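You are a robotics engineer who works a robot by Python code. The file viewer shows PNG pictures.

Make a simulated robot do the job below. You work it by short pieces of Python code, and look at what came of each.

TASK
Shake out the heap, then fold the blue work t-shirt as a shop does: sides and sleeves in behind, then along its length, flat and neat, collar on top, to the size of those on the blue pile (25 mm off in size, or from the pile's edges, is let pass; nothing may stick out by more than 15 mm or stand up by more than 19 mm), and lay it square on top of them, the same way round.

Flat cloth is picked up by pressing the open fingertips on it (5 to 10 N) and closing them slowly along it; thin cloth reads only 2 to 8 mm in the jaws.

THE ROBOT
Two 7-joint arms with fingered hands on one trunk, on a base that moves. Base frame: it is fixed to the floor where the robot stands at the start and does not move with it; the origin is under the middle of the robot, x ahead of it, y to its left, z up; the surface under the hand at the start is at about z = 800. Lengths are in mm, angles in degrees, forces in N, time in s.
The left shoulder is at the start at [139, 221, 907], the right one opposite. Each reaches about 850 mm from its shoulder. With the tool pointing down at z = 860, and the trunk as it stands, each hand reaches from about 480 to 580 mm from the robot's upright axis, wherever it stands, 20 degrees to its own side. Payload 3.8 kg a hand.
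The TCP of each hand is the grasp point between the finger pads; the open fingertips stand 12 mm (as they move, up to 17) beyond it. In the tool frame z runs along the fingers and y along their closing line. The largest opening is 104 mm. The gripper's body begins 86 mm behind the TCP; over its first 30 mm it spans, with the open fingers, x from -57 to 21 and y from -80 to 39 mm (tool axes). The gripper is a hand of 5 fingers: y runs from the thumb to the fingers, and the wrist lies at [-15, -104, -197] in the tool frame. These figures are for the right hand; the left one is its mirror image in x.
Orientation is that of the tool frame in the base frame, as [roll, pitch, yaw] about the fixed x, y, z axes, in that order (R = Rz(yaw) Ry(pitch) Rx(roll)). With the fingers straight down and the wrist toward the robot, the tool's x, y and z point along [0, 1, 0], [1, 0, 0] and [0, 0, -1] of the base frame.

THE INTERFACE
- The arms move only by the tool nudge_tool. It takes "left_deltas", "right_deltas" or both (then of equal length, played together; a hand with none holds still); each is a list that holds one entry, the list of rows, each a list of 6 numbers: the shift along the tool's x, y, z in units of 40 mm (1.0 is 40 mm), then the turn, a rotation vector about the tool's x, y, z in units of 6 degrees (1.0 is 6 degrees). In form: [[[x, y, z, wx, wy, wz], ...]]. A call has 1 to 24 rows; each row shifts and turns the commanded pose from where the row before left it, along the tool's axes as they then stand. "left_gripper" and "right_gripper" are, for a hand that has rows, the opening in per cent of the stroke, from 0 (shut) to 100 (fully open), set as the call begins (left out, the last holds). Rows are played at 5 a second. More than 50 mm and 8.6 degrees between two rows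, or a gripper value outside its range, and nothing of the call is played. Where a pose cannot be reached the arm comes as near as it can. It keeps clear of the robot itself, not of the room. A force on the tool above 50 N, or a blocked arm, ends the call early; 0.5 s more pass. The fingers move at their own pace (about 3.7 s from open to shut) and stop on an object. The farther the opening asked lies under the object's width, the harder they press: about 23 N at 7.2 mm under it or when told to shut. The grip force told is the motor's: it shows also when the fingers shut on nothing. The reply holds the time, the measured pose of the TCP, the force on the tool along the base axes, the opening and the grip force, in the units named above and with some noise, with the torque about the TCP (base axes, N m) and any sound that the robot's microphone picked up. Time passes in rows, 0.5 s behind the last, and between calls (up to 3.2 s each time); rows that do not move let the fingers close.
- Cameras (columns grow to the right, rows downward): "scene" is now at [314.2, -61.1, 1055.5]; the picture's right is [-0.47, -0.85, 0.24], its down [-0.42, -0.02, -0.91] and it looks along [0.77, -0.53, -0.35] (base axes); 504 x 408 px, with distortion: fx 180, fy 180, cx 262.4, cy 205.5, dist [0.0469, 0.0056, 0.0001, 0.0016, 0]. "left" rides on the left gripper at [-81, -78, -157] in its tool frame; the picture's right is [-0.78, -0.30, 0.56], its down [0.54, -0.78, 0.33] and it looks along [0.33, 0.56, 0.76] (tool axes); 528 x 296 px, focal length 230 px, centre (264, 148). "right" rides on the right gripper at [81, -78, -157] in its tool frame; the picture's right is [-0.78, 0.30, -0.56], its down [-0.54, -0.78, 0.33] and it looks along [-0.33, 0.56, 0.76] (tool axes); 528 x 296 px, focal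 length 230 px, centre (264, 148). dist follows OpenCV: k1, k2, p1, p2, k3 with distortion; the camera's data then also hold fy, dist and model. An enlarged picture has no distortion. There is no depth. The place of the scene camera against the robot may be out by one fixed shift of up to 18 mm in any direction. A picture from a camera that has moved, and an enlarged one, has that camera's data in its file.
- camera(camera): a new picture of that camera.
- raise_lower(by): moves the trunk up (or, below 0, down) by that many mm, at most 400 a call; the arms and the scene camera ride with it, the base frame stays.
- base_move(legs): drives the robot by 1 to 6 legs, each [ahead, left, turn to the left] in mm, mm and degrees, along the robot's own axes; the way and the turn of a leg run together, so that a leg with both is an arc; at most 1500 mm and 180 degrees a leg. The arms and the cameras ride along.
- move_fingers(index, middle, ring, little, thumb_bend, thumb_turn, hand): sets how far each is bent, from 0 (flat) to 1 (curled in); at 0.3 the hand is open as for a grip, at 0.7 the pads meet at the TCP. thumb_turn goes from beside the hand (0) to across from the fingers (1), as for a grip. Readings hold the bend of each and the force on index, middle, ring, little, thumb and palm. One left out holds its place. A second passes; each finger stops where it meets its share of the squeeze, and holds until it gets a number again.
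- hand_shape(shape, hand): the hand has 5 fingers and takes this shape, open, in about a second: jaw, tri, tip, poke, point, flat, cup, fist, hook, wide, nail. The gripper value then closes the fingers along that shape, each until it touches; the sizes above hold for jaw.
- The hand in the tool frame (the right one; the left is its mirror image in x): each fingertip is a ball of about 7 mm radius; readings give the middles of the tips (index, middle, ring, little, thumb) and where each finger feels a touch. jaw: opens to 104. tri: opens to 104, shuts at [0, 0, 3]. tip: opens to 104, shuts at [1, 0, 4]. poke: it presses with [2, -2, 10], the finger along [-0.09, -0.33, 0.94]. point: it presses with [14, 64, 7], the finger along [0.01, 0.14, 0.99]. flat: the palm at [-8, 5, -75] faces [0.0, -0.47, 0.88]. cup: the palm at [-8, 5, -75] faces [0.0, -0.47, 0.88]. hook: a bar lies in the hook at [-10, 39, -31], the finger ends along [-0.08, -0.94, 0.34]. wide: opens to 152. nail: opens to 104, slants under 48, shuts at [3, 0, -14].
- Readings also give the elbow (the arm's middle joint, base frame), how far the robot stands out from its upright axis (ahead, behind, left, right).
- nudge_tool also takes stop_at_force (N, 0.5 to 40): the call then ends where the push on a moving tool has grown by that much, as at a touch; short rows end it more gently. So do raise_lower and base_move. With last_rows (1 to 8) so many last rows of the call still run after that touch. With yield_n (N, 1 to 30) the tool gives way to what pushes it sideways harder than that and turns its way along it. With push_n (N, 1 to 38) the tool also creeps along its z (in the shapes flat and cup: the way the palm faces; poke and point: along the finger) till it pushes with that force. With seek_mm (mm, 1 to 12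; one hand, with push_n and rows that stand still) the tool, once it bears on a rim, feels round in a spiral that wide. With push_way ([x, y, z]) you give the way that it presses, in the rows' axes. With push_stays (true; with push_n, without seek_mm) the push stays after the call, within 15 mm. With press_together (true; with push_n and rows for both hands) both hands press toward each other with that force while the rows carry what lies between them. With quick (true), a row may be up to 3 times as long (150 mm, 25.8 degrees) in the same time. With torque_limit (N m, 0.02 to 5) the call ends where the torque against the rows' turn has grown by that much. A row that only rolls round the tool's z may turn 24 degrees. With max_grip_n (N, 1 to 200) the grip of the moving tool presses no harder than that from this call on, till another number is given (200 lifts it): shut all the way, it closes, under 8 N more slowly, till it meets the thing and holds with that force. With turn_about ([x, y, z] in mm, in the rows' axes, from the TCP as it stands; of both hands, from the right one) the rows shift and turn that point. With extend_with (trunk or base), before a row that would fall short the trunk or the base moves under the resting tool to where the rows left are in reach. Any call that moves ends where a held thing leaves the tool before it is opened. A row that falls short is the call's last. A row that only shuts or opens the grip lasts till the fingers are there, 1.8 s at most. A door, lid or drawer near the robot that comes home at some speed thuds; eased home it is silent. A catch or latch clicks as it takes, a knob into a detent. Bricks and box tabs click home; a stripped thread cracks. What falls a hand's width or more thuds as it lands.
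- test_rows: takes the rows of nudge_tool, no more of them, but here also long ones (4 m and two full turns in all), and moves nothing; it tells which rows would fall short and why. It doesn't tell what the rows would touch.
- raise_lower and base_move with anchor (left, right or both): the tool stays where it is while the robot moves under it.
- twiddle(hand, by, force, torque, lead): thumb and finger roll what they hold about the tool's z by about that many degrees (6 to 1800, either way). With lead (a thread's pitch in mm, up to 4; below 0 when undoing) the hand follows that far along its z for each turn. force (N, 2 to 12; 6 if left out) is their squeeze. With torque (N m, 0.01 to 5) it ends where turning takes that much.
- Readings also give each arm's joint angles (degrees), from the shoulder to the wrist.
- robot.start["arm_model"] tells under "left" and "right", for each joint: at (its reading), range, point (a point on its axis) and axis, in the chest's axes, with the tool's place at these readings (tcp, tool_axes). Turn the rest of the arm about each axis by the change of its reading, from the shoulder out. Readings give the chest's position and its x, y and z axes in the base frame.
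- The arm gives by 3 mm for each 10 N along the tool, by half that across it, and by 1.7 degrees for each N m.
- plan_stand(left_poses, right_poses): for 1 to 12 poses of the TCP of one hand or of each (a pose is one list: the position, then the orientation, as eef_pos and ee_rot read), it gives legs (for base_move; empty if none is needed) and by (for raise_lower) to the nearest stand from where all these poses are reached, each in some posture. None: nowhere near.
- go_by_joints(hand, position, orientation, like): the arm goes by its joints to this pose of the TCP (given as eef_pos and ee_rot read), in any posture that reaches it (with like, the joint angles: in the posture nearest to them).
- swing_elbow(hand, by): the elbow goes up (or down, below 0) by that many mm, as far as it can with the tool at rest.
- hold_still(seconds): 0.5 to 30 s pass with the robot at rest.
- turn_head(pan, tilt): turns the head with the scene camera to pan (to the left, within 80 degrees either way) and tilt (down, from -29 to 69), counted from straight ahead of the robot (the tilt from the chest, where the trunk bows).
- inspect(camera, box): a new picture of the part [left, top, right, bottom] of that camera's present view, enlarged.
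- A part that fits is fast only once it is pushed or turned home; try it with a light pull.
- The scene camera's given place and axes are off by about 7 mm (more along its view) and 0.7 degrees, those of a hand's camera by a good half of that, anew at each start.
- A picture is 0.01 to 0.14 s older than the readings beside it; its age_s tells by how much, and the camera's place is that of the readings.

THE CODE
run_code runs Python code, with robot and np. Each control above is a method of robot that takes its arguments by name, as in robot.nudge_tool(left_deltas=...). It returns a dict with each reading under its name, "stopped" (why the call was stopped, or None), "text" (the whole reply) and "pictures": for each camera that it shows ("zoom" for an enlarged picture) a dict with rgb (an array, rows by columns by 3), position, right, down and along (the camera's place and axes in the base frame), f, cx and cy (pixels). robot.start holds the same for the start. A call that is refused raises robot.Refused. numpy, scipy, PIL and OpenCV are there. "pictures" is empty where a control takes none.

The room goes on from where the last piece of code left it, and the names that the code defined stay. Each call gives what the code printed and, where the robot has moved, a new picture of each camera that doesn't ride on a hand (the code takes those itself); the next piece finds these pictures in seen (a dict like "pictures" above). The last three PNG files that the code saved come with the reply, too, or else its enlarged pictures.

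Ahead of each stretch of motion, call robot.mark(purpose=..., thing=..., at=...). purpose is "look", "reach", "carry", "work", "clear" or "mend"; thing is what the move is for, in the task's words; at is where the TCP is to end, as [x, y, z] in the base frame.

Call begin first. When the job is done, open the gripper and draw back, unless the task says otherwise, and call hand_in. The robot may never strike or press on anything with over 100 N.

Request:
begin()

```text
The code runs in /workdir/runs/start0.
time_s: 0.0
left_eef_pos: [500.0, 133.8, 1027.7]
left_ee_rot: [179.7, 0.0, 89.9]
left_contact_force: [0.0, 0.0, 0.0]
left_ft_torque: [0.0, 0.0, 0.0]
left_opening: 103.7
left_gripper_force: 0.0
left_shape: jaw
left_bend: [0.3, 0.3, 0.3, 0.3, 0.3, 0.97]
left_finger forces: [0.0, 0.0, 0.0, 0.0, 0.1, 0.0]
left_fingertips: [[-6.2, 58.2, 2.9], [11.0, 59.0, 4.6], [28.1, 59.9, 0.2], [43.5, 56.4, -18.9], [0.2, -58.8, 1.7]]
left_joint angles: [157.8, 47.0, -77.4, 107.7, 96.8, -103.4, 61.5]
left_elbow: [301.8, 415.1, 1054.0]
right_eef_pos: [603.0, -222.7, 958.4]
right_ee_rot: [-179.5, 0.2, 89.7]
right_contact_force: [0.0, 0.0, 0.0]
right_ft_torque: [0.0, 0.0, 0.0]
right_opening: 103.7
right_gripper_force: 0.0
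right_shape: jaw
right_bend: [0.3, 0.3, 0.3, 0.3, 0.3, 0.97]
right_finger forces: [0.1, 0.0, 0.0, 0.0, 0.0, 0.0]
right_fingertips: [[6.0, 57.4, 2.2], [-11.0, 58.9, 3.8], [-28.1, 58.7, 0.6], [-42.8, 57.2, -18.7], [-0.5, -58.8, 2.0]]
right_joint angles: [135.1, 54.5, -69.1, 101.3, 80.2, -97.7, 44.2]
right_elbow: [318.2, -443.1, 974.9]
trunk travel left (down, up): [-27.0, 429.0]
robot x, y, heading: [0.7, -4.1, 0.3]
stands out: [680.0, 320.0, 490.0, 520.0]
chest position: [103.4, 0.0, 924.6]
chest axes: [[0.8886, 0.0, -0.4588], [0.0, 1.0, 0.0], [0.4588, 0.0, 0.8886]]
head pan, tilt: [-32.1, -2.6]
at 0 s; pictures: scene
```

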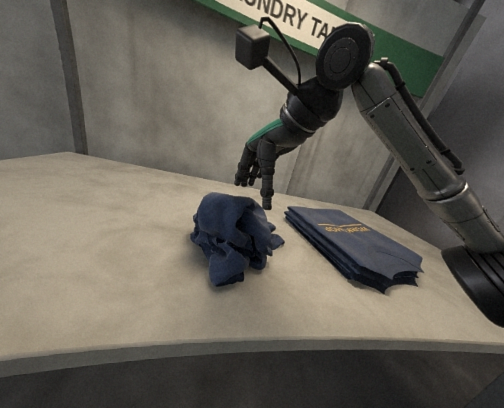

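```python
import json, numpy as np
from PIL import Image
s=robot.start
for k,v in s.items():
    if k in('pictures','text'): continue
    print(k, v)
for k,v in s['pictures'].items():
    print(k,{a:b for a,b in v.items() if a!='rgb'})
print([m for m in dir(robot) if not m.startswith('_')])
r=robot.camera(camera='left'); Image.fromarray(r['pictures']['left']['rgb']).resize((1056,592)).save('l.png')
r=robot.camera(camera='right'); Image.fromarray(r['pictures']['right']['rgb']).resize((1056,592)).save('r.png')
r=robot.inspect(camera='scene',box=[170,150,440,330]); Image.fromarray(r['pictures']['zoom']['rgb']).save('z.png')
print({a:b for a,b in r['pictures']['zoom'].items() if a!='rgb'}, r['pictures']['zoom']['rgb'].shape)
print(r['text'])
```

```text
stopped None
time_s 0.0
left_eef_pos [500.0, 133.8, 1027.7]
left_ee_rot [179.7, 0.0, 89.9]
left_contact_force [0.0, 0.0, 0.0]
left_ft_torque [0.0, 0.0, 0.0]
left_opening 103.7
left_gripper_force 0.0
left_shape jaw
left_bend [0.3, 0.3, 0.3, 0.3, 0.3, 0.97]
left_finger forces [0.0, 0.0, 0.0, 0.0, 0.1, 0.0]
left_fingertips [[-6.2, 58.2, 2.9], [11.0, 59.0, 4.6], [28.1, 59.9, 0.2], [43.5, 56.4, -18.9], [0.2, -58.8, 1.7]]
left_joint angles [157.8, 47.0, -77.4, 107.7, 96.8, -103.4, 61.5]
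left_elbow [301.8, 415.1, 1054.0]
right_eef_pos [603.0, -222.7, 958.4]
right_ee_rot [-179.5, 0.2, 89.7]
right_contact_force [0.0, 0.0, 0.0]
right_ft_torque [0.0, 0.0, 0.0]
right_opening 103.7
right_gripper_force 0.0
right_shape jaw
right_bend [0.3, 0.3, 0.3, 0.3, 0.3, 0.97]
right_finger forces [0.1, 0.0, 0.0, 0.0, 0.0, 0.0]
right_fingertips [[6.0, 57.4, 2.2], [-11.0, 58.9, 3.8], [-28.1, 58.7, 0.6], [-42.8, 57.2, -18.7], [-0.5, -58.8, 2.0]]
right_joint angles [135.1, 54.5, -69.1, 101.3, 80.2, -97.7, 44.2]
right_elbow [318.2, -443.1, 974.9]
trunk travel left (down, up) [-27.0, 429.0]
robot x, y, heading [0.7, -4.1, 0.3]
stands out [680.0, 320.0, 490.0, 520.0]
chest position [103.4, 0.0, 924.6]
chest axes [[0.8886, 0.0, -0.4588], [0.0, 1.0, 0.0], [0.4588, 0.0, 0.8886]]
head pan, tilt [-32.1, -2.6]
arm_model {'left': {'at': [157.76, 47.05, -77.45, 107.66, 96.78, -103.42, 61.54], 'range': [[-66.0, 170.0], [-23.0, 147.0], [-147.0, 147.0], [2.0, 144.0], [-164.0, 164.0], [-115.0, 115.0], [-172.0, 172.0]], 'point': [[39.5, 152.1, 0.1], [39.5, 221.1, 0.1], [62.1, 285.2, 55.4], [116.8, 415.2, 206.3], [123.4, 340.0, 285.0], [120.6, 149.2, 400.4], [170.2, 149.1, 376.8]], 'axis': [[0.0, -1.0, 0.0], [-0.9258, 0.0, 0.3781], [-0.2576, -0.7319, -0.6308], [0.9638, -0.1481, -0.2218], [0.0125, 0.8558, -0.5172], [-0.3783, -0.4747, -0.7947], [-0.9032, 0.0013, 0.4292]], 'slides': [False, False, False, False, False, False, False], 'tcp': [304.4, 133.9, 273.9], 'tool_axes': [[0.002, 1.0, 0.0013], [0.8863, -0.0024, 0.4631], [0.4631, 0.0002, -0.8863]]}, 'right': {'at': [135.13, 54.49, -69.06, 101.27, 80.22, -97.7, 44.24], 'range': [[-66.0, 170.0], [-23.0, 147.0], [-147.0, 147.0], [2.0, 144.0], [-164.0, 164.0], [-115.0, 115.0], [-172.0, 172.0]], 'point': [[39.5, -152.1, 0.1], [39.5, -221.1, 0.1], [75.4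, -292.4, 36.2], [167.5, -442.7, 143.8], [201.7, -390.7, 233.3], [245.7, -236.5, 388.3], [295.1, -236.9, 364.1]], 'axis': [[0.0, -1.0, 0.0], [0.709, 0.0, -0.7052], [0.4096, -0.814, 0.4119], [-0.8673, -0.2076, 0.4523], [0.1972, 0.6912, 0.6953], [0.3031, -0.7174, 0.6272], [0.8975, -0.0064, -0.441]], 'slides': [False, False, False, False, False, False, False], 'tcp': [428.0, -222.9, 259.5], 'tool_axes': [[0.0064, 1.0, -0.0014], [0.8923, -0.005, 0.4514], [0.4514, -0.0042, -0.8923]]}}
scene {'position': array([ 314.2,  -61.1, 1055.5]), 'right': array([-0.4724, -0.847 ,  0.2439]), 'down': array([-0.4243, -0.024 , -0.9052]), 'along': array([ 0.7725, -0.5311, -0.3481]), 'f': 180.0, 'cx': 262.4, 'cy': 205.5, 'fy': 180.0, 'dist': array([0.0469, 0.0056, 0.0001, 0.0016, 0.    ]), 'model': 'radial', 'age_s': 0.049}
right {'position': array([ 526.4, -140.7, 1116. ]), 'right': array([ 0.298 , -0.7751,  0.5571]), 'down': array([-0.7825, -0.5327, -0.3226]), 'along': array([ 0.5468, -0.3399, -0.7652]), 'f': 230.4, 'cx': 264.0, 'cy': 148.0, 'age_s': 0.047}
left {'position': array([ 420.6,   52.8, 1184.6]), 'right': array([-0.2955, -0.7756, -0.5579]), 'down': array([-0.7747,  0.5362, -0.3352]), 'along': array([ 0.5591,  0.3331, -0.7593]), 'f': 230.4, 'cx': 264.0, 'cy': 148.0, 'age_s': 0.047}
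['Refused', 'start']
{'position': array([ 314.2,  -61.1, 1055.5]), 'right': array([-0.4724, -0.847 ,  0.2439]), 'down': array([-0.4243, -0.024 , -0.9052]), 'along': array([ 0.7725, -0.5311, -0.3481]), 'f': 348.7, 'cx': 176.8, 'cy': 139.9, 'age_s': 0.049} (408, 504, 3)
1.94 times; it has an f, cx and cy of its own
at 0 s; pictures: l.png, r.png, z.png
```

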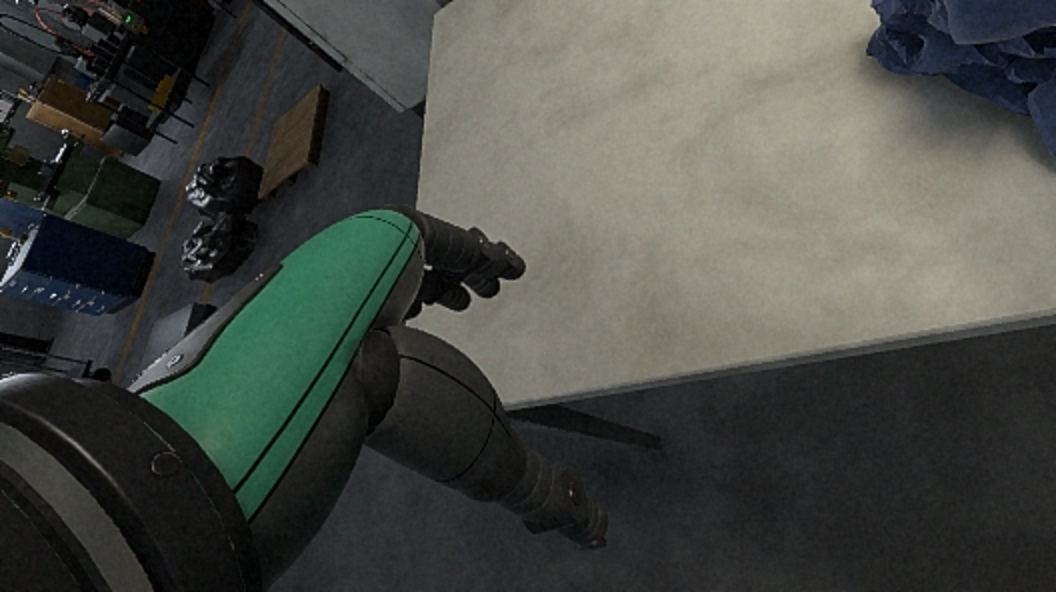

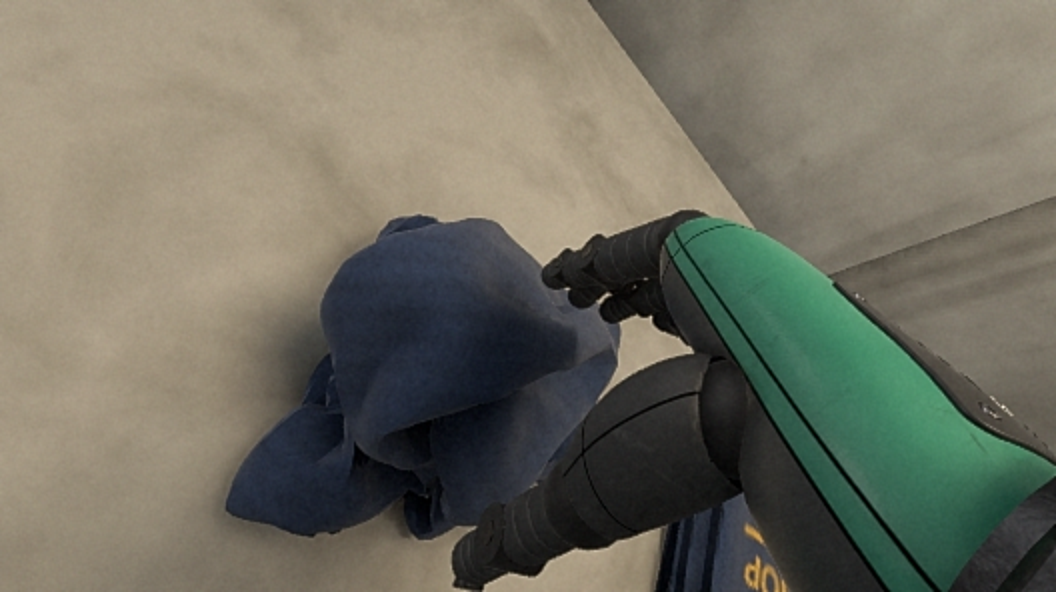

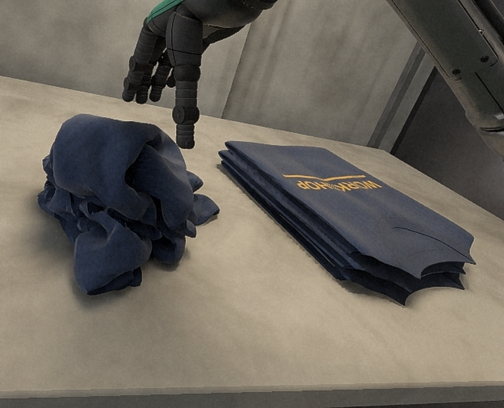

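```python
import cv2, math
from scipy.spatial.transform import Rotation as Rot
def ray(p,u,v):
    x=(u-p['cx'])/p['f']; y=(v-p['cy'])/p.get('fy',p['f'])
    if 'dist' in p and p['dist'] is not None:
        K=np.array([[p['f'],0,p['cx']],[0,p.get('fy',p['f']),p['cy']],[0,0,1.]])
        x,y=cv2.undistortPointsIter(np.array([[[u,v]]],float),K,np.array(p['dist'],float),None,None,(3,50,1e-9))[0,0]
    d=np.array(p['along'])+x*np.array(p['right'])+y*np.array(p['down'])
    return np.array(p['position'],float),d/np.linalg.norm(d)
def onz(p,u,v,z=800):
    o,d=ray(p,u,v); return o+d*(z-o[2])/d[2]
def proj(p,P):
    P=np.asarray(P,float); Q=P-np.array(p['position'])
    z=Q@np.array(p['along']); x=Q@np.array(p['right'])/z; y=Q@np.array(p['down'])/z
    if 'dist' in p and p['dist'] is not None:
        k1,k2,p1,p2,k3=p['dist']; r2=x*x+y*y; c=1+k1*r2+k2*r2**2+k3*r2**3
        x,y=x*c+2*p1*x*y+p2*(r2+2*x*x), y*c+p1*(r2+2*y*y)+2*p2*x*y
    u=p['cx']+p['f']*x; v=p['cy']+p.get('fy',p['f'])*y
    u=np.where(z>1,u,-1e4); v=np.where(z>1,v,-1e4)
    return np.stack([u,v],-1)
def tri(obs):
    A=np.zeros((3,3));b=np.zeros(3)
    rs=[ray(*o) for o in obs]
    for o,d in rs:
        M=np.eye(3)-np.outer(d,d);A+=M;b+=M@o
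    P=np.linalg.solve(A,b)
    return P,[float(np.linalg.norm(np.cross(P-o,d))) for o,d in rs]
def top(p,z=800,xr=(300,1100),yr=(-750,650),s=0.8,grid=True,gain=1.0):
    xs=np.arange(xr[1],xr[0],-1/s); ys=np.arange(yr[1],yr[0],-1/s)
    X,Y=np.meshgrid(xs,ys,indexing='ij')
    ps=p if isinstance(p,list) else [p]
    out=np.zeros(X.shape+(3,),np.uint8)
    for q in ps:
        uv=proj(q,np.stack([X,Y,np.full_like(X,z)],-1)).astype(np.float32)
        im=cv2.remap(np.ascontiguousarray(q['rgb']),uv[...,0],uv[...,1],cv2.INTER_CUBIC)
        h,w=q['rgb'].shape[:2]
        m=(uv[...,0]>=0)&(uv[...,0]<=w-1)&(uv[...,1]>=0)&(uv[...,1]<=h-1)
        out[m]=im[m]
    im=np.clip(255*(out/255.)**(1/gain),0,255).astype(np.uint8).copy()
    if grid:
        for x in range(int(math.ceil(xr[0]/100))*100,xr[1]+1,100):
            r=int((xr[1]-x)*s); ov=im.copy(); cv2.line(ov,(0,r),(im.shape[1],r),(0,255,255),1); im=cv2.addWeighted(ov,.35,im,.65,0); cv2.putText(im,str(x),(2,r-2),0,.4,(255,255,0),1)
        for y in range(int(math.ceil(yr[0]/100))*100,yr[1]+1,100):
            c=int((yr[1]-y)*s); ov=im.copy(); cv2.line(ov,(c,0),(c,im.shape[0]),(0,255,255),1); im=cv2.addWeighted(ov,.35,im,.65,0); cv2.putText(im,str(y),(c+2,12),0,.4,(255,255,0),1)
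    return im
def save(im,n,k=1,g=1.0):
    if isinstance(im,dict): im=im['rgb']
    if g!=1: im=np.clip(255*(im/255.)**(1/g),0,255).astype(np.uint8)
    if k!=1: im=cv2.resize(im,None,fx=k,fy=k,interpolation=cv2.INTER_CUBIC)
    Image.fromarray(im).save(n)
def cam(c): return robot.camera(camera=c)['pictures'][c]
def zoom(c,box): return robot.inspect(camera=c,box=[int(b) for b in box])['pictures']['zoom']
S0=robot.start['pictures']['scene']; L0=cam('left'); R0=cam('right')
Z0=zoom('scene',[275,190,435,310])
save(Z0,'z.png',2,1.4)
save(top([S0],yr=(-1000,900),xr=(200,1300),s=0.6),'t.png')
save(top([L0,R0],yr=(-1000,900),xr=(200,1300),s=0.6),'t2.png')
```

```text
at 0 s; pictures: z.png, t.png, t2.png
```

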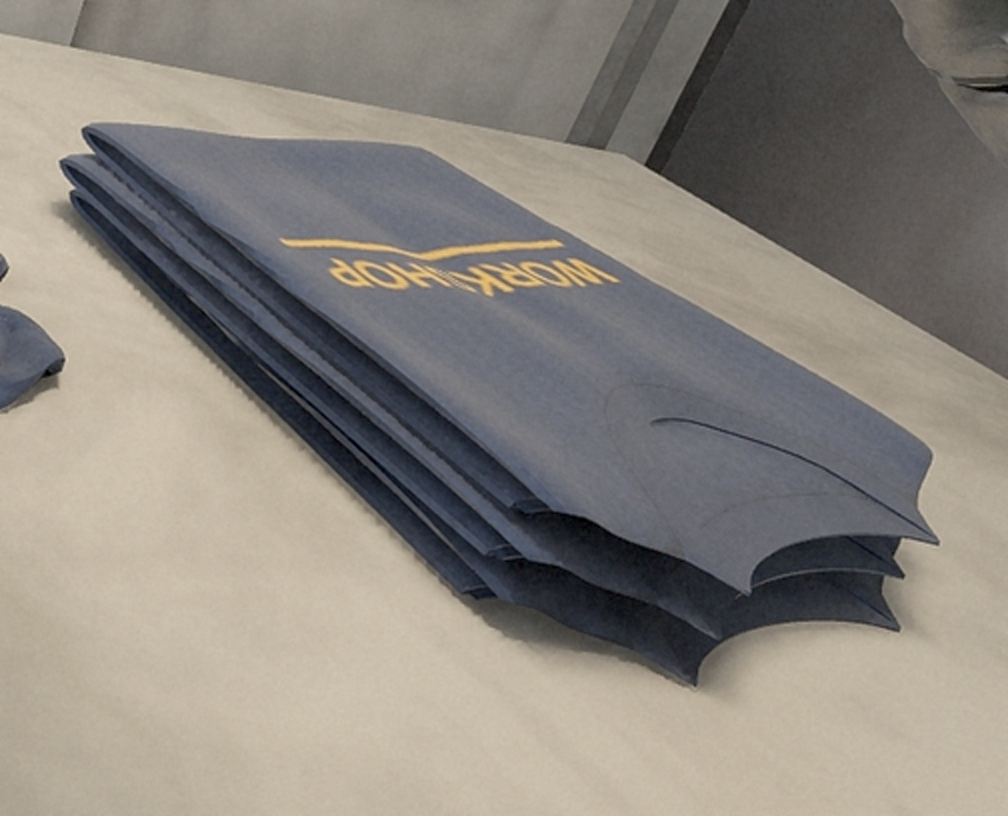

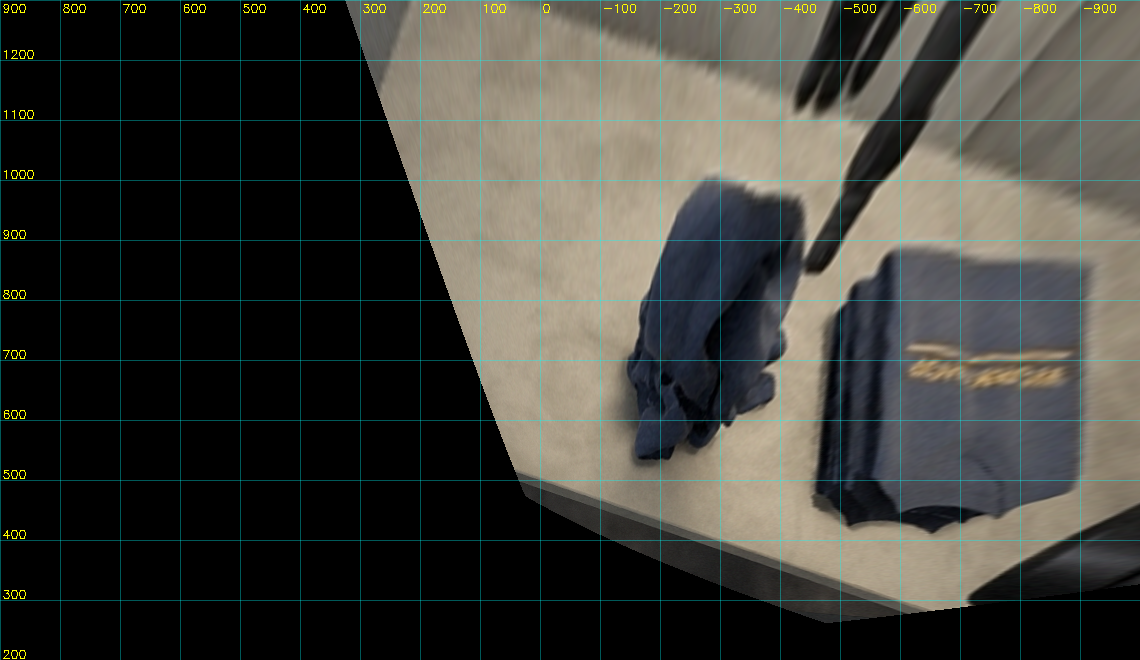

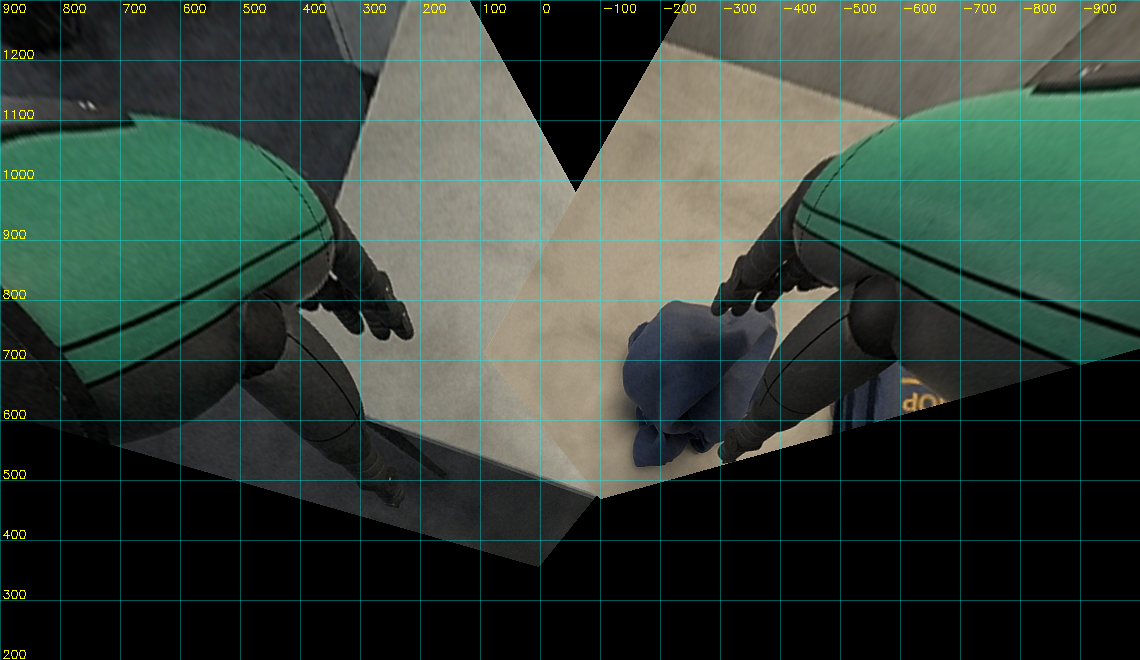

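```python
AM=robot.start['arm_model']
def RM(e): return Rot.from_euler('xyz',e,degrees=True).as_matrix()
def EU(R): return Rot.from_matrix(R).as_euler('xyz',degrees=True)
def rodr(a,t):
    K=np.array([[0,-a[2],a[1]],[a[2],0,-a[0]],[-a[1],a[0],0]]);return np.eye(3)+math.sin(t)*K+(1-math.cos(t))*K@K
ARM={}
for h in('left','right'):
    m=AM[h]; ax=np.array(m['axis']);ax/=np.linalg.norm(ax,axis=1)[:,None]
    T=np.array(m['tool_axes']).T; U,_,V=np.linalg.svd(T)
    ARM[h]=dict(at=np.array(m['at']),rng=np.array(m['range']),pt=np.array(m['point']),ax=ax,tcp=np.array(m['tcp']),R=U@V)
def fk(h,q):
    m=ARM[h];R=np.eye(3);t=np.zeros(3);P=[];A=[]
    for i in range(7):
        P.append(R@m['pt'][i]+t);A.append(R@m['ax'][i])
        Ri=rodr(m['ax'][i],math.radians(q[i]-m['at'][i])); ti=m['pt'][i]-Ri@m['pt'][i]
        t=R@ti+t;R=R@Ri
    return R@m['tcp']+t,R@m['R'],np.array(P),np.array(A)
st=robot.start
C=np.array(st['chest axes']).T;c=np.array(st['chest position'])
for h in('left','right'):
    p,R,P,A=fk(h,st[h+'_joint angles']);print(c+C@p,EU(C@R));print((P@C.T+c).round())
def Rdown(yaw=0): return RM([180,0,90+yaw])
for x,y,z in [(450,-200,810),(550,-200,810),(650,-200,810),(750,-200,810),(850,-200,810),(550,-200,1200),(550,-200,1500),(550,-200,1650),(550,-200,1800)]:
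    r=robot.plan_stand(right_poses=[[x,y,z,180,0,90]]);print(x,y,z,r['text'] if isinstance(r,dict) else r)
print(r)
for d in ([100,0,150],[200,0,150],[-150,0,150],[0,0,-500]):
    r=robot.test_rows(right_deltas=[[[0,d[0]/40,d[2]/40,0,0,0]]]);print(d,r['text'])
print(onz(Z0,310,76))
```

```text
[ 499.13770185  133.35727071 1028.65766723] [ 1.79645847e+02 -5.56143881e-02  8.97258351e+01]
[[ 139.  152.  907.]
 [ 139.  221.  907.]
 [ 184.  285.  945.]
 [ 302.  415. 1055.]
 [ 344.  340. 1121.]
 [ 394.  149. 1225.]
 [ 427.  149. 1182.]]
[ 602.78717662 -222.98099881  958.30152364] [-179.48415319    0.31107288   89.7424367 ]
[[ 139. -152.  907.]
 [ 139. -221.  907.]
 [ 187. -292.  922.]
 [ 318. -443.  975.]
 [ 390. -391. 1039.]
 [ 500. -236. 1156.]
 [ 533. -237. 1112.]]
450 -200 810 legs: []
by: 100.0
550 -200 810 legs: []
by: 0.0
650 -200 810 legs: []
by: 0.0
750 -200 810 legs: [[75.0, 0.0, 0.0]]
by: 0.0
850 -200 810 legs: [[150.0, 0.0, 0.0]]
by: 0.0
550 -200 1200 legs: []
by: 200.0
550 -200 1500 legs: [[75.0, 0.0, 0.0]]
by: 400.0
550 -200 1650 legs: [[225.0, 0.0, 0.0], [0.0, 0.0, 30.0]]
by: 400.0
550 -200 1800 legs: None
by: None
{'stopped': None, 'text': 'legs: None\nby: None', 'legs': None, 'by': None, 'pictures': {}}
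[100, 0, 150] every row is in reach
right fingertips at the last pose, as now bent (base frame): [[759.0, -218.0, 804.0], [760.0, -235.0, 803.0], [760.0, -252.0, 808.0], [758.0, -267.0, 827.0], [642.0, -224.0, 806.0]]
[200, 0, 150] every row is in reach
right fingertips at the last pose, as now bent (base frame): [[859.0, -219.0, 804.0], [860.0, -236.0, 803.0], [860.0, -253.0, 807.0], [858.0, -268.0, 826.0], [742.0, -224.0, 806.0]]
[-150, 0, 150] right hand would fall short: row 1 (row 1: joint 4 at its end (1 is at the shoulder); short by 17.0 mm and 0.0 degrees; the last pose is in reach with the trunk moved by 100.0 mm; with extend_with the robot looks for a place from which the rows are in reach)
right fingertips at the last pose, as now bent (base frame): [[509.0, -217.0, 806.0], [510.0, -234.0, 806.0], [510.0, -251.0, 810.0], [508.0, -266.0, 829.0], [392.0, -222.0, 808.0]]
[0, 0, -500] right hand would fall short: row 1 (row 1: joint 1 at its end (1 is at the shoulder); short by 244.0 mm and 0.0 degrees; the last pose is in reach with the trunk moved by 400.0 mm; with extend_with the robot looks for a place from which the rows are in reach)
right fingertips at the last pose, as now bent (base frame): [[665.0, -215.0, 1455.0], [666.0, -232.0, 1454.0], [666.0, -249.0, 1458.0], [664.0, -264.0, 1477.0], [548.0, -221.0, 1457.0]]
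[  852.60358593 -1211.79122554   800.        ]
at 0 s; pictures: scene
```

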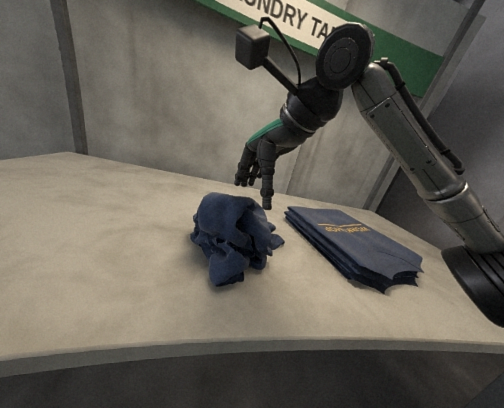

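```python
robot.mark(purpose='look',thing='heap and blue pile',at=[603,-223,1208])
r=robot.raise_lower(by=250);print(r['text'])
r=robot.turn_head(pan=-25,tilt=40);print(r['text'])
S1=cam('scene');print({a:b for a,b in S1.items() if a!='rgb'})
save(S1,'s.png',2,1.3)
save(top([S1],yr=(-1300,700),xr=(0,1400),s=0.55),'t.png')
```

```text
time_s: 3.7
left_eef_pos: [501.8, 134.1, 1275.9]
left_ee_rot: [-179.9, 0.1, 89.9]
left_contact_force: [-0.5, -0.5, 0.3]
left_ft_torque: [0.06, -0.04, 0.05]
left_opening: 103.7
left_gripper_force: 0.2
left_shape: jaw
left_bend: [0.3, 0.3, 0.3, 0.3, 0.3, 0.97]
left_finger forces: [0.1, 0.0, 0.0, 0.0, 0.0, 0.1]
left_fingertips: [[-6.2, 58.2, 2.9], [11.0, 59.0, 4.6], [28.1, 59.9, 0.2], [43.5, 56.4, -18.9], [0.2, -58.8, 1.7]]
left_joint angles: [104.9, 36.0, -55.2, 96.6, 69.5, -109.3, 50.4]
left_elbow: [279.0, 373.0, 1262.9]
right_eef_pos: [604.2, -223.2, 1206.3]
right_ee_rot: [-179.4, 0.4, 89.8]
right_contact_force: [-0.1, 0.0, 0.0]
right_ft_torque: [-0.01, -0.02, 0.0]
right_opening: 103.7
right_gripper_force: 0.2
right_shape: jaw
right_bend: [0.3, 0.3, 0.3, 0.3, 0.3, 0.97]
right_finger forces: [0.0, 0.0, 0.0, 0.0, 0.2, 0.1]
right_fingertips: [[6.0, 57.4, 2.2], [-11.0, 58.9, 3.8], [-28.1, 58.7, 0.6], [-42.8, 57.2, -18.7], [-0.5, -58.8, 2.0]]
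right_joint angles: [90.2, 36.6, -46.6, 81.8, 55.3, -99.1, 29.7]
right_elbow: [283.1, -378.0, 1202.7]
trunk travel left (down, up): [-277.0, 179.0]
robot x, y, heading: [0.9, -4.1, 0.3]
stands out: [680.0, 320.0, 450.0, 460.0]
chest position: [-3.6, -0.0, 1205.9]
chest axes: [[0.9962, 0.0, -0.0868], [0.0, 1.0, 0.0], [0.0868, 0.0, 0.9962]]
head pan, tilt: [-32.1, -2.6]
time_s: 5.2
left_eef_pos: [499.9, 134.1, 1277.5]
left_ee_rot: [180.0, 0.1, 90.0]
left_contact_force: [-0.2, -0.5, 0.2]
left_ft_torque: [0.06, -0.02, 0.05]
left_opening: 103.7
left_gripper_force: 0.1
left_shape: jaw
left_bend: [0.3, 0.3, 0.3, 0.3, 0.3, 0.97]
left_finger forces: [0.1, 0.0, 0.0, 0.0, 0.0, 0.0]
left_fingertips: [[-6.2, 58.2, 2.9], [11.0, 59.0, 4.6], [28.1, 59.9, 0.2], [43.5, 56.4, -18.9], [0.2, -58.8, 1.7]]
left_joint angles: [105.0, 35.9, -55.2, 96.6, 69.5, -109.3, 50.4]
left_elbow: [279.0, 373.0, 1262.9]
right_eef_pos: [602.8, -223.2, 1207.9]
right_ee_rot: [-179.5, 0.4, 89.8]
right_contact_force: [0.2, 0.2, 0.1]
right_ft_torque: [-0.03, 0.04, -0.01]
right_opening: 103.7
right_gripper_force: 0.0
right_shape: jaw
right_bend: [0.3, 0.3, 0.3, 0.3, 0.3, 0.97]
right_finger forces: [0.1, 0.0, 0.0, 0.1, 0.0, 0.1]
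right_fingertips: [[6.0, 57.4, 2.2], [-11.0, 58.9, 3.8], [-28.1, 58.7, 0.6], [-42.8, 57.2, -18.7], [-0.5, -58.8, 2.0]]
right_joint angles: [90.3, 36.6, -46.6, 81.8, 55.4, -99.1, 29.8]
right_elbow: [283.1, -378.0, 1202.7]
trunk travel left (down, up): [-277.0, 179.0]
robot x, y, heading: [0.7, -4.1, 0.3]
stands out: [680.0, 320.0, 450.0, 460.0]
chest position: [-5.2, -0.2, 1205.9]
chest axes: [[0.9963, 0.0, -0.0857], [0.0, 1.0, 0.0], [0.0857, 0.0, 0.9963]]
head pan, tilt: [-25.0, 39.9]
{'position': array([ 130.7,  -44.4, 1322.2]), 'right': array([-0.421 , -0.9063,  0.0362]), 'down': array([-0.6453,  0.2712, -0.7141]), 'along': array([ 0.6374, -0.324 , -0.6991]), 'f': 180.0, 'cx': 262.4, 'cy': 205.5, 'fy': 180.0, 'dist': array([0.0469, 0.0056, 0.0001, 0.0016, 0.    ]), 'model': 'radial', 'age_s': 0.022}
at 5 s; pictures: scene, s.png, t.png
```

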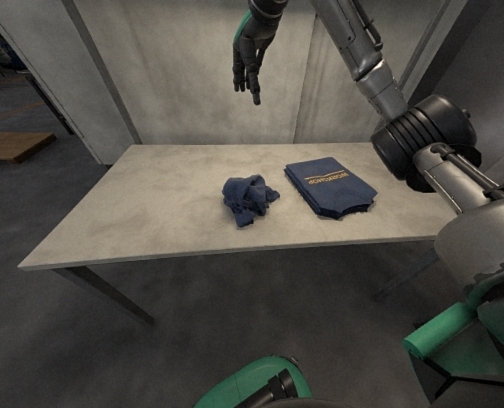

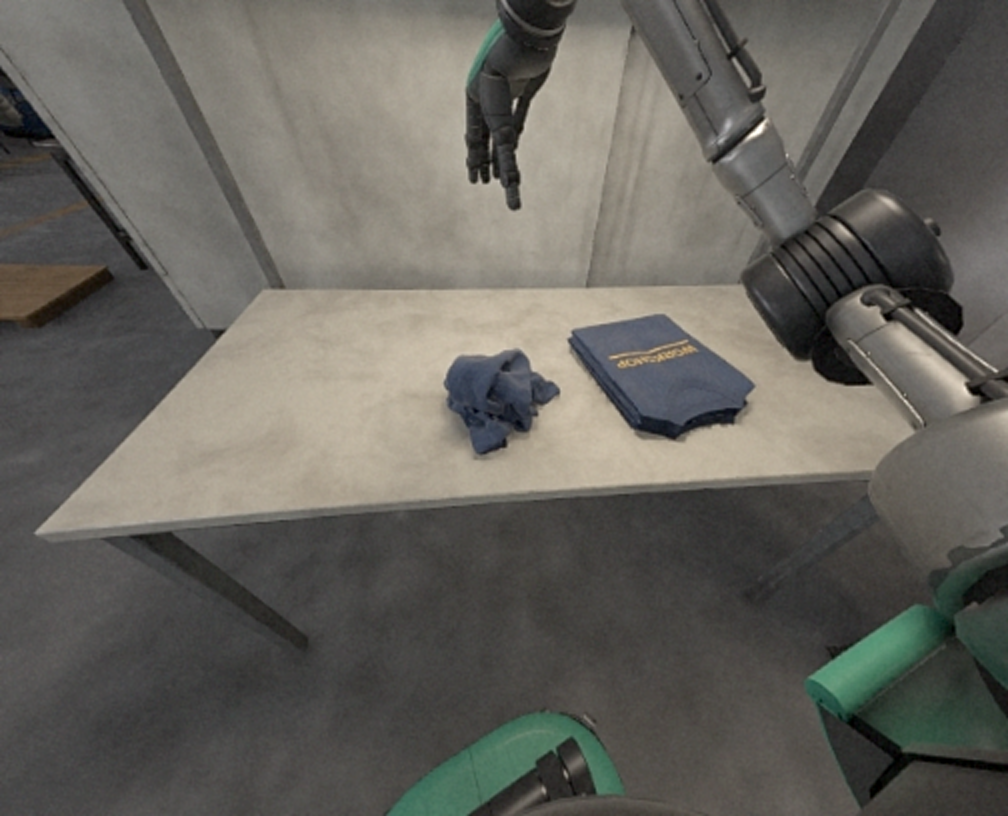

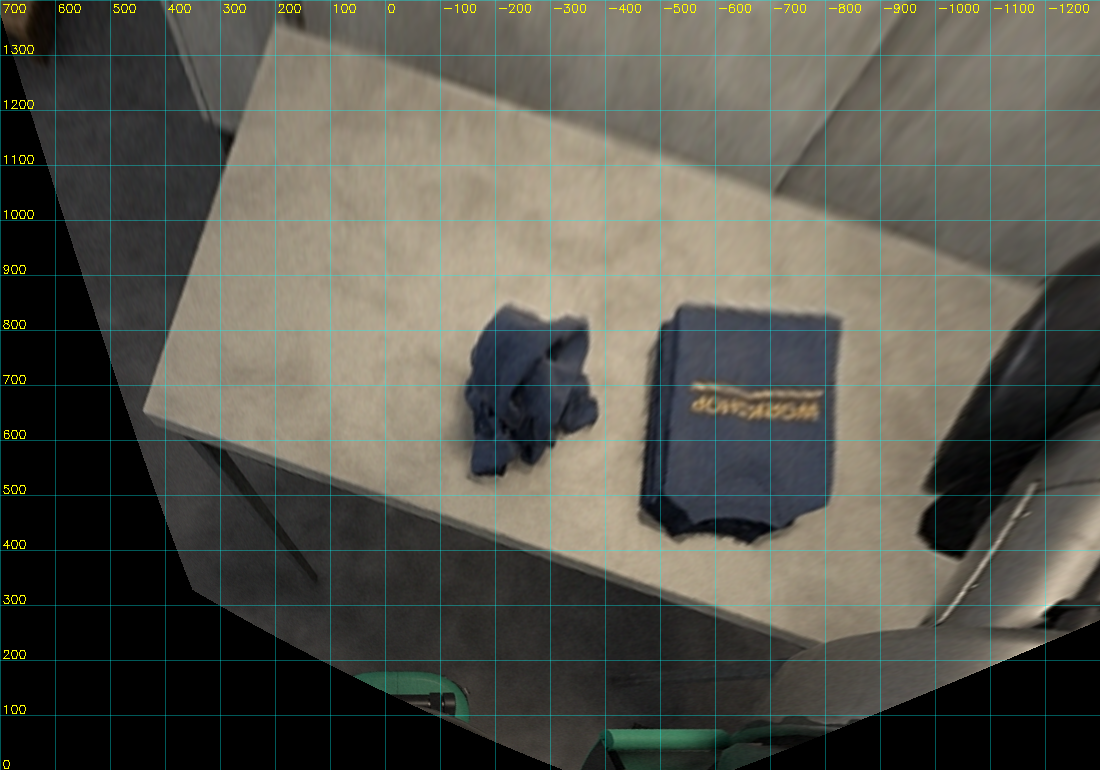

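```python
Z1=zoom('scene',[275,140,390,233]);save(Z1,'z.png',2,1.5)
Z2=zoom('scene',[205,160,295,233]);save(Z2,'z2.png',2,1.8)
R1=cam('right');RZ=zoom('right',[150,130,400,296]);save(RZ,'r.png',2,1.8)
```

```text
at 5 s; pictures: z.png, z2.png, r.png
```

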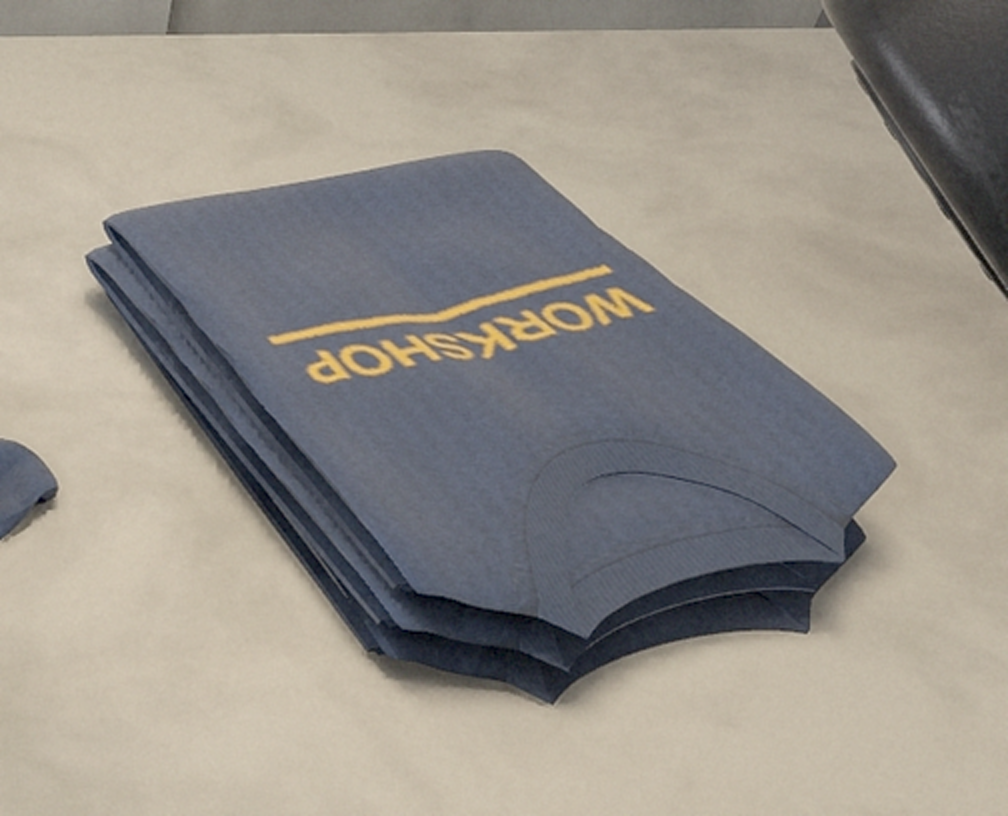

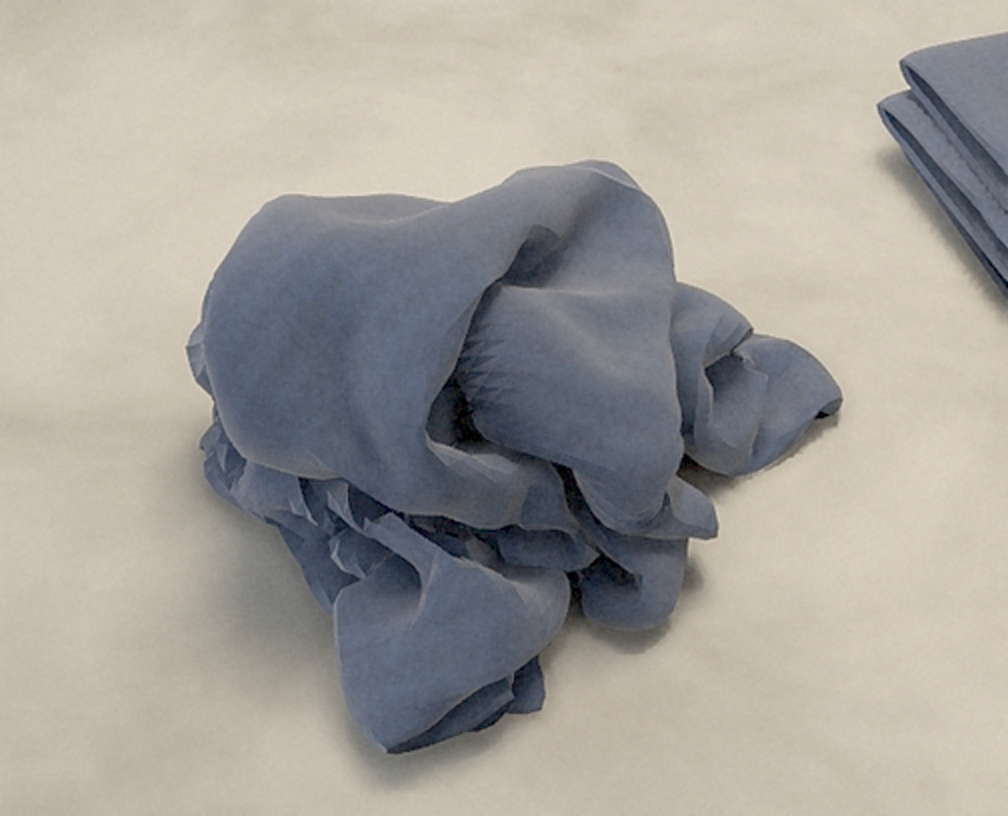

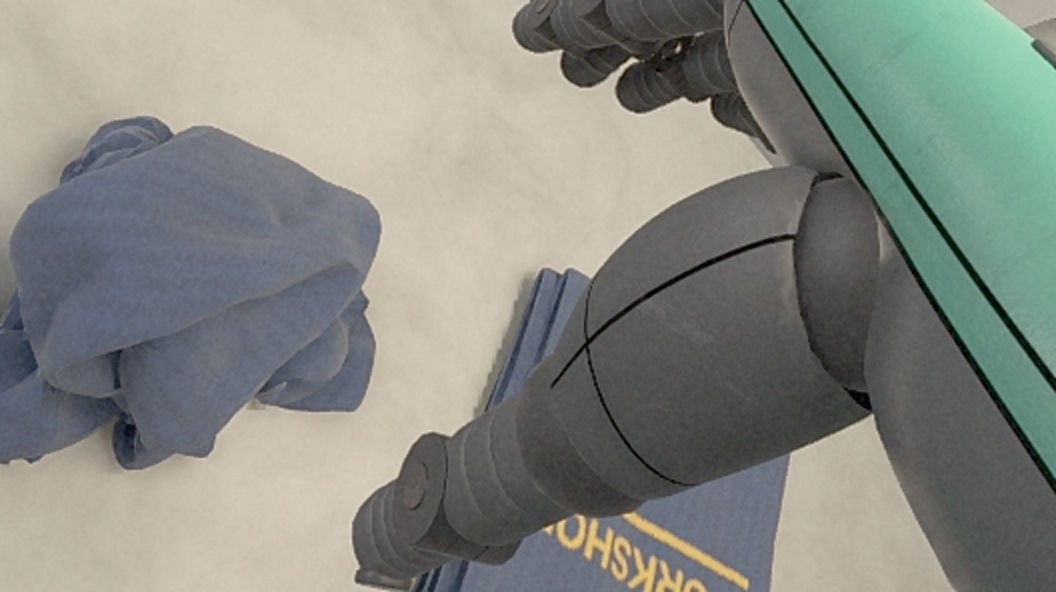

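```python
pp={'FL':((84,130),(104,222)),'FR':((420,148),(510,152)),'NR':((932,455),(896,464)),'CR':((938,543),(845,562)),'CL':((750,594),(587,638)),'NL':((525,505),(412,590)),'bCL':((696,686),(555,704)),'bCR':((900,630),(809,632)),'barL':((282,243),(270,341)),'barR':((562,243),(610,269))}
PILE={}
for k,(a,b) in pp.items():
    P,e=tri([(Z0,a[0]/2,a[1]/2),(Z1,b[0]/2,b[1]/2)]);PILE[k]=P;print(k,P.round(),np.round(e,1))
for uv in [(37,534),(265,290),(870,470),(740,285)]: print(onz(S1,uv[0]/2,uv[1]/2).round())
print(tri([(S0,73,152),(S1,132.5,145)]))
save(top([Z1],z=845,yr=(-850,-400),xr=(350,850),s=2,gain=1.5),'t.png')
```

```text
FL [ 782. -493.  841.] [0.2 0.2]
FR [ 757. -762.  844.] [1.4 1.4]
NR [ 450. -741.  843.] [0.7 0.7]
CR [ 419. -679.  830.] [1.1 1.1]
CL [ 427. -529.  833.] [0.6 0.6]
NL [ 482. -477.  833.] [1.7 1.7]
bCL [ 425. -527.  792.] [0.6 0.6]
bCR [ 413. -672.  791.] [0.7 0.7]
barL [ 645. -510.  847.] [0.2 0.2]
barR [ 629. -722.  849.] [0.5 0.5]
[648. 436. 800.]
[1348.  194.  800.]
[ 233. -790.  800.]
[  868. -1181.   800.]
(array([1362.10214704,  191.93493465,  795.5636297 ]), [5.208257442352637, 5.208257442352573])
at 5 s; pictures: t.png
```

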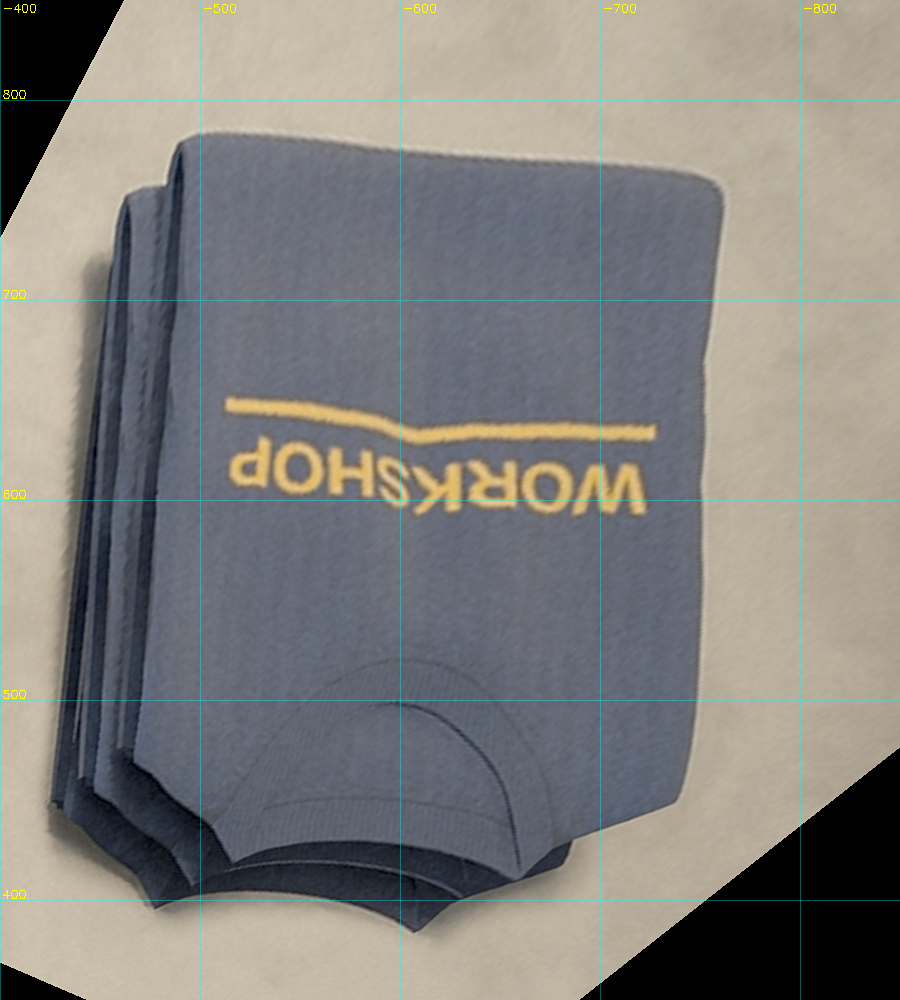

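```python
def enh(p,k=2,lo=None,hi=None):
    im=p['rgb'] if isinstance(p,dict) else p
    f=im.astype(float)
    m=(f[...,2]>f[...,0]*1.12)
    g=f.mean(-1)
    hi=hi or (np.percentile(g[m],99.5)*1.15 if m.sum()>100 else 255)
    o=np.clip(255*(f/hi)**0.85,0,255).astype(np.uint8)
    return cv2.resize(o,None,fx=k,fy=k,interpolation=cv2.INTER_CUBIC)
save(enh(zoom('scene',[218,170,282,230])),'z.png')
save(enh(zoom('right',[125,150,255,270])),'r.png')
L1=cam('left');print(proj(L1,[650,-230,850]))
save(enh(zoom('left',[380,20,528,130])),'l.png')
```

```text
[493.67634824  83.13297649]
at 5 s; pictures: z.png, r.png, l.png
```

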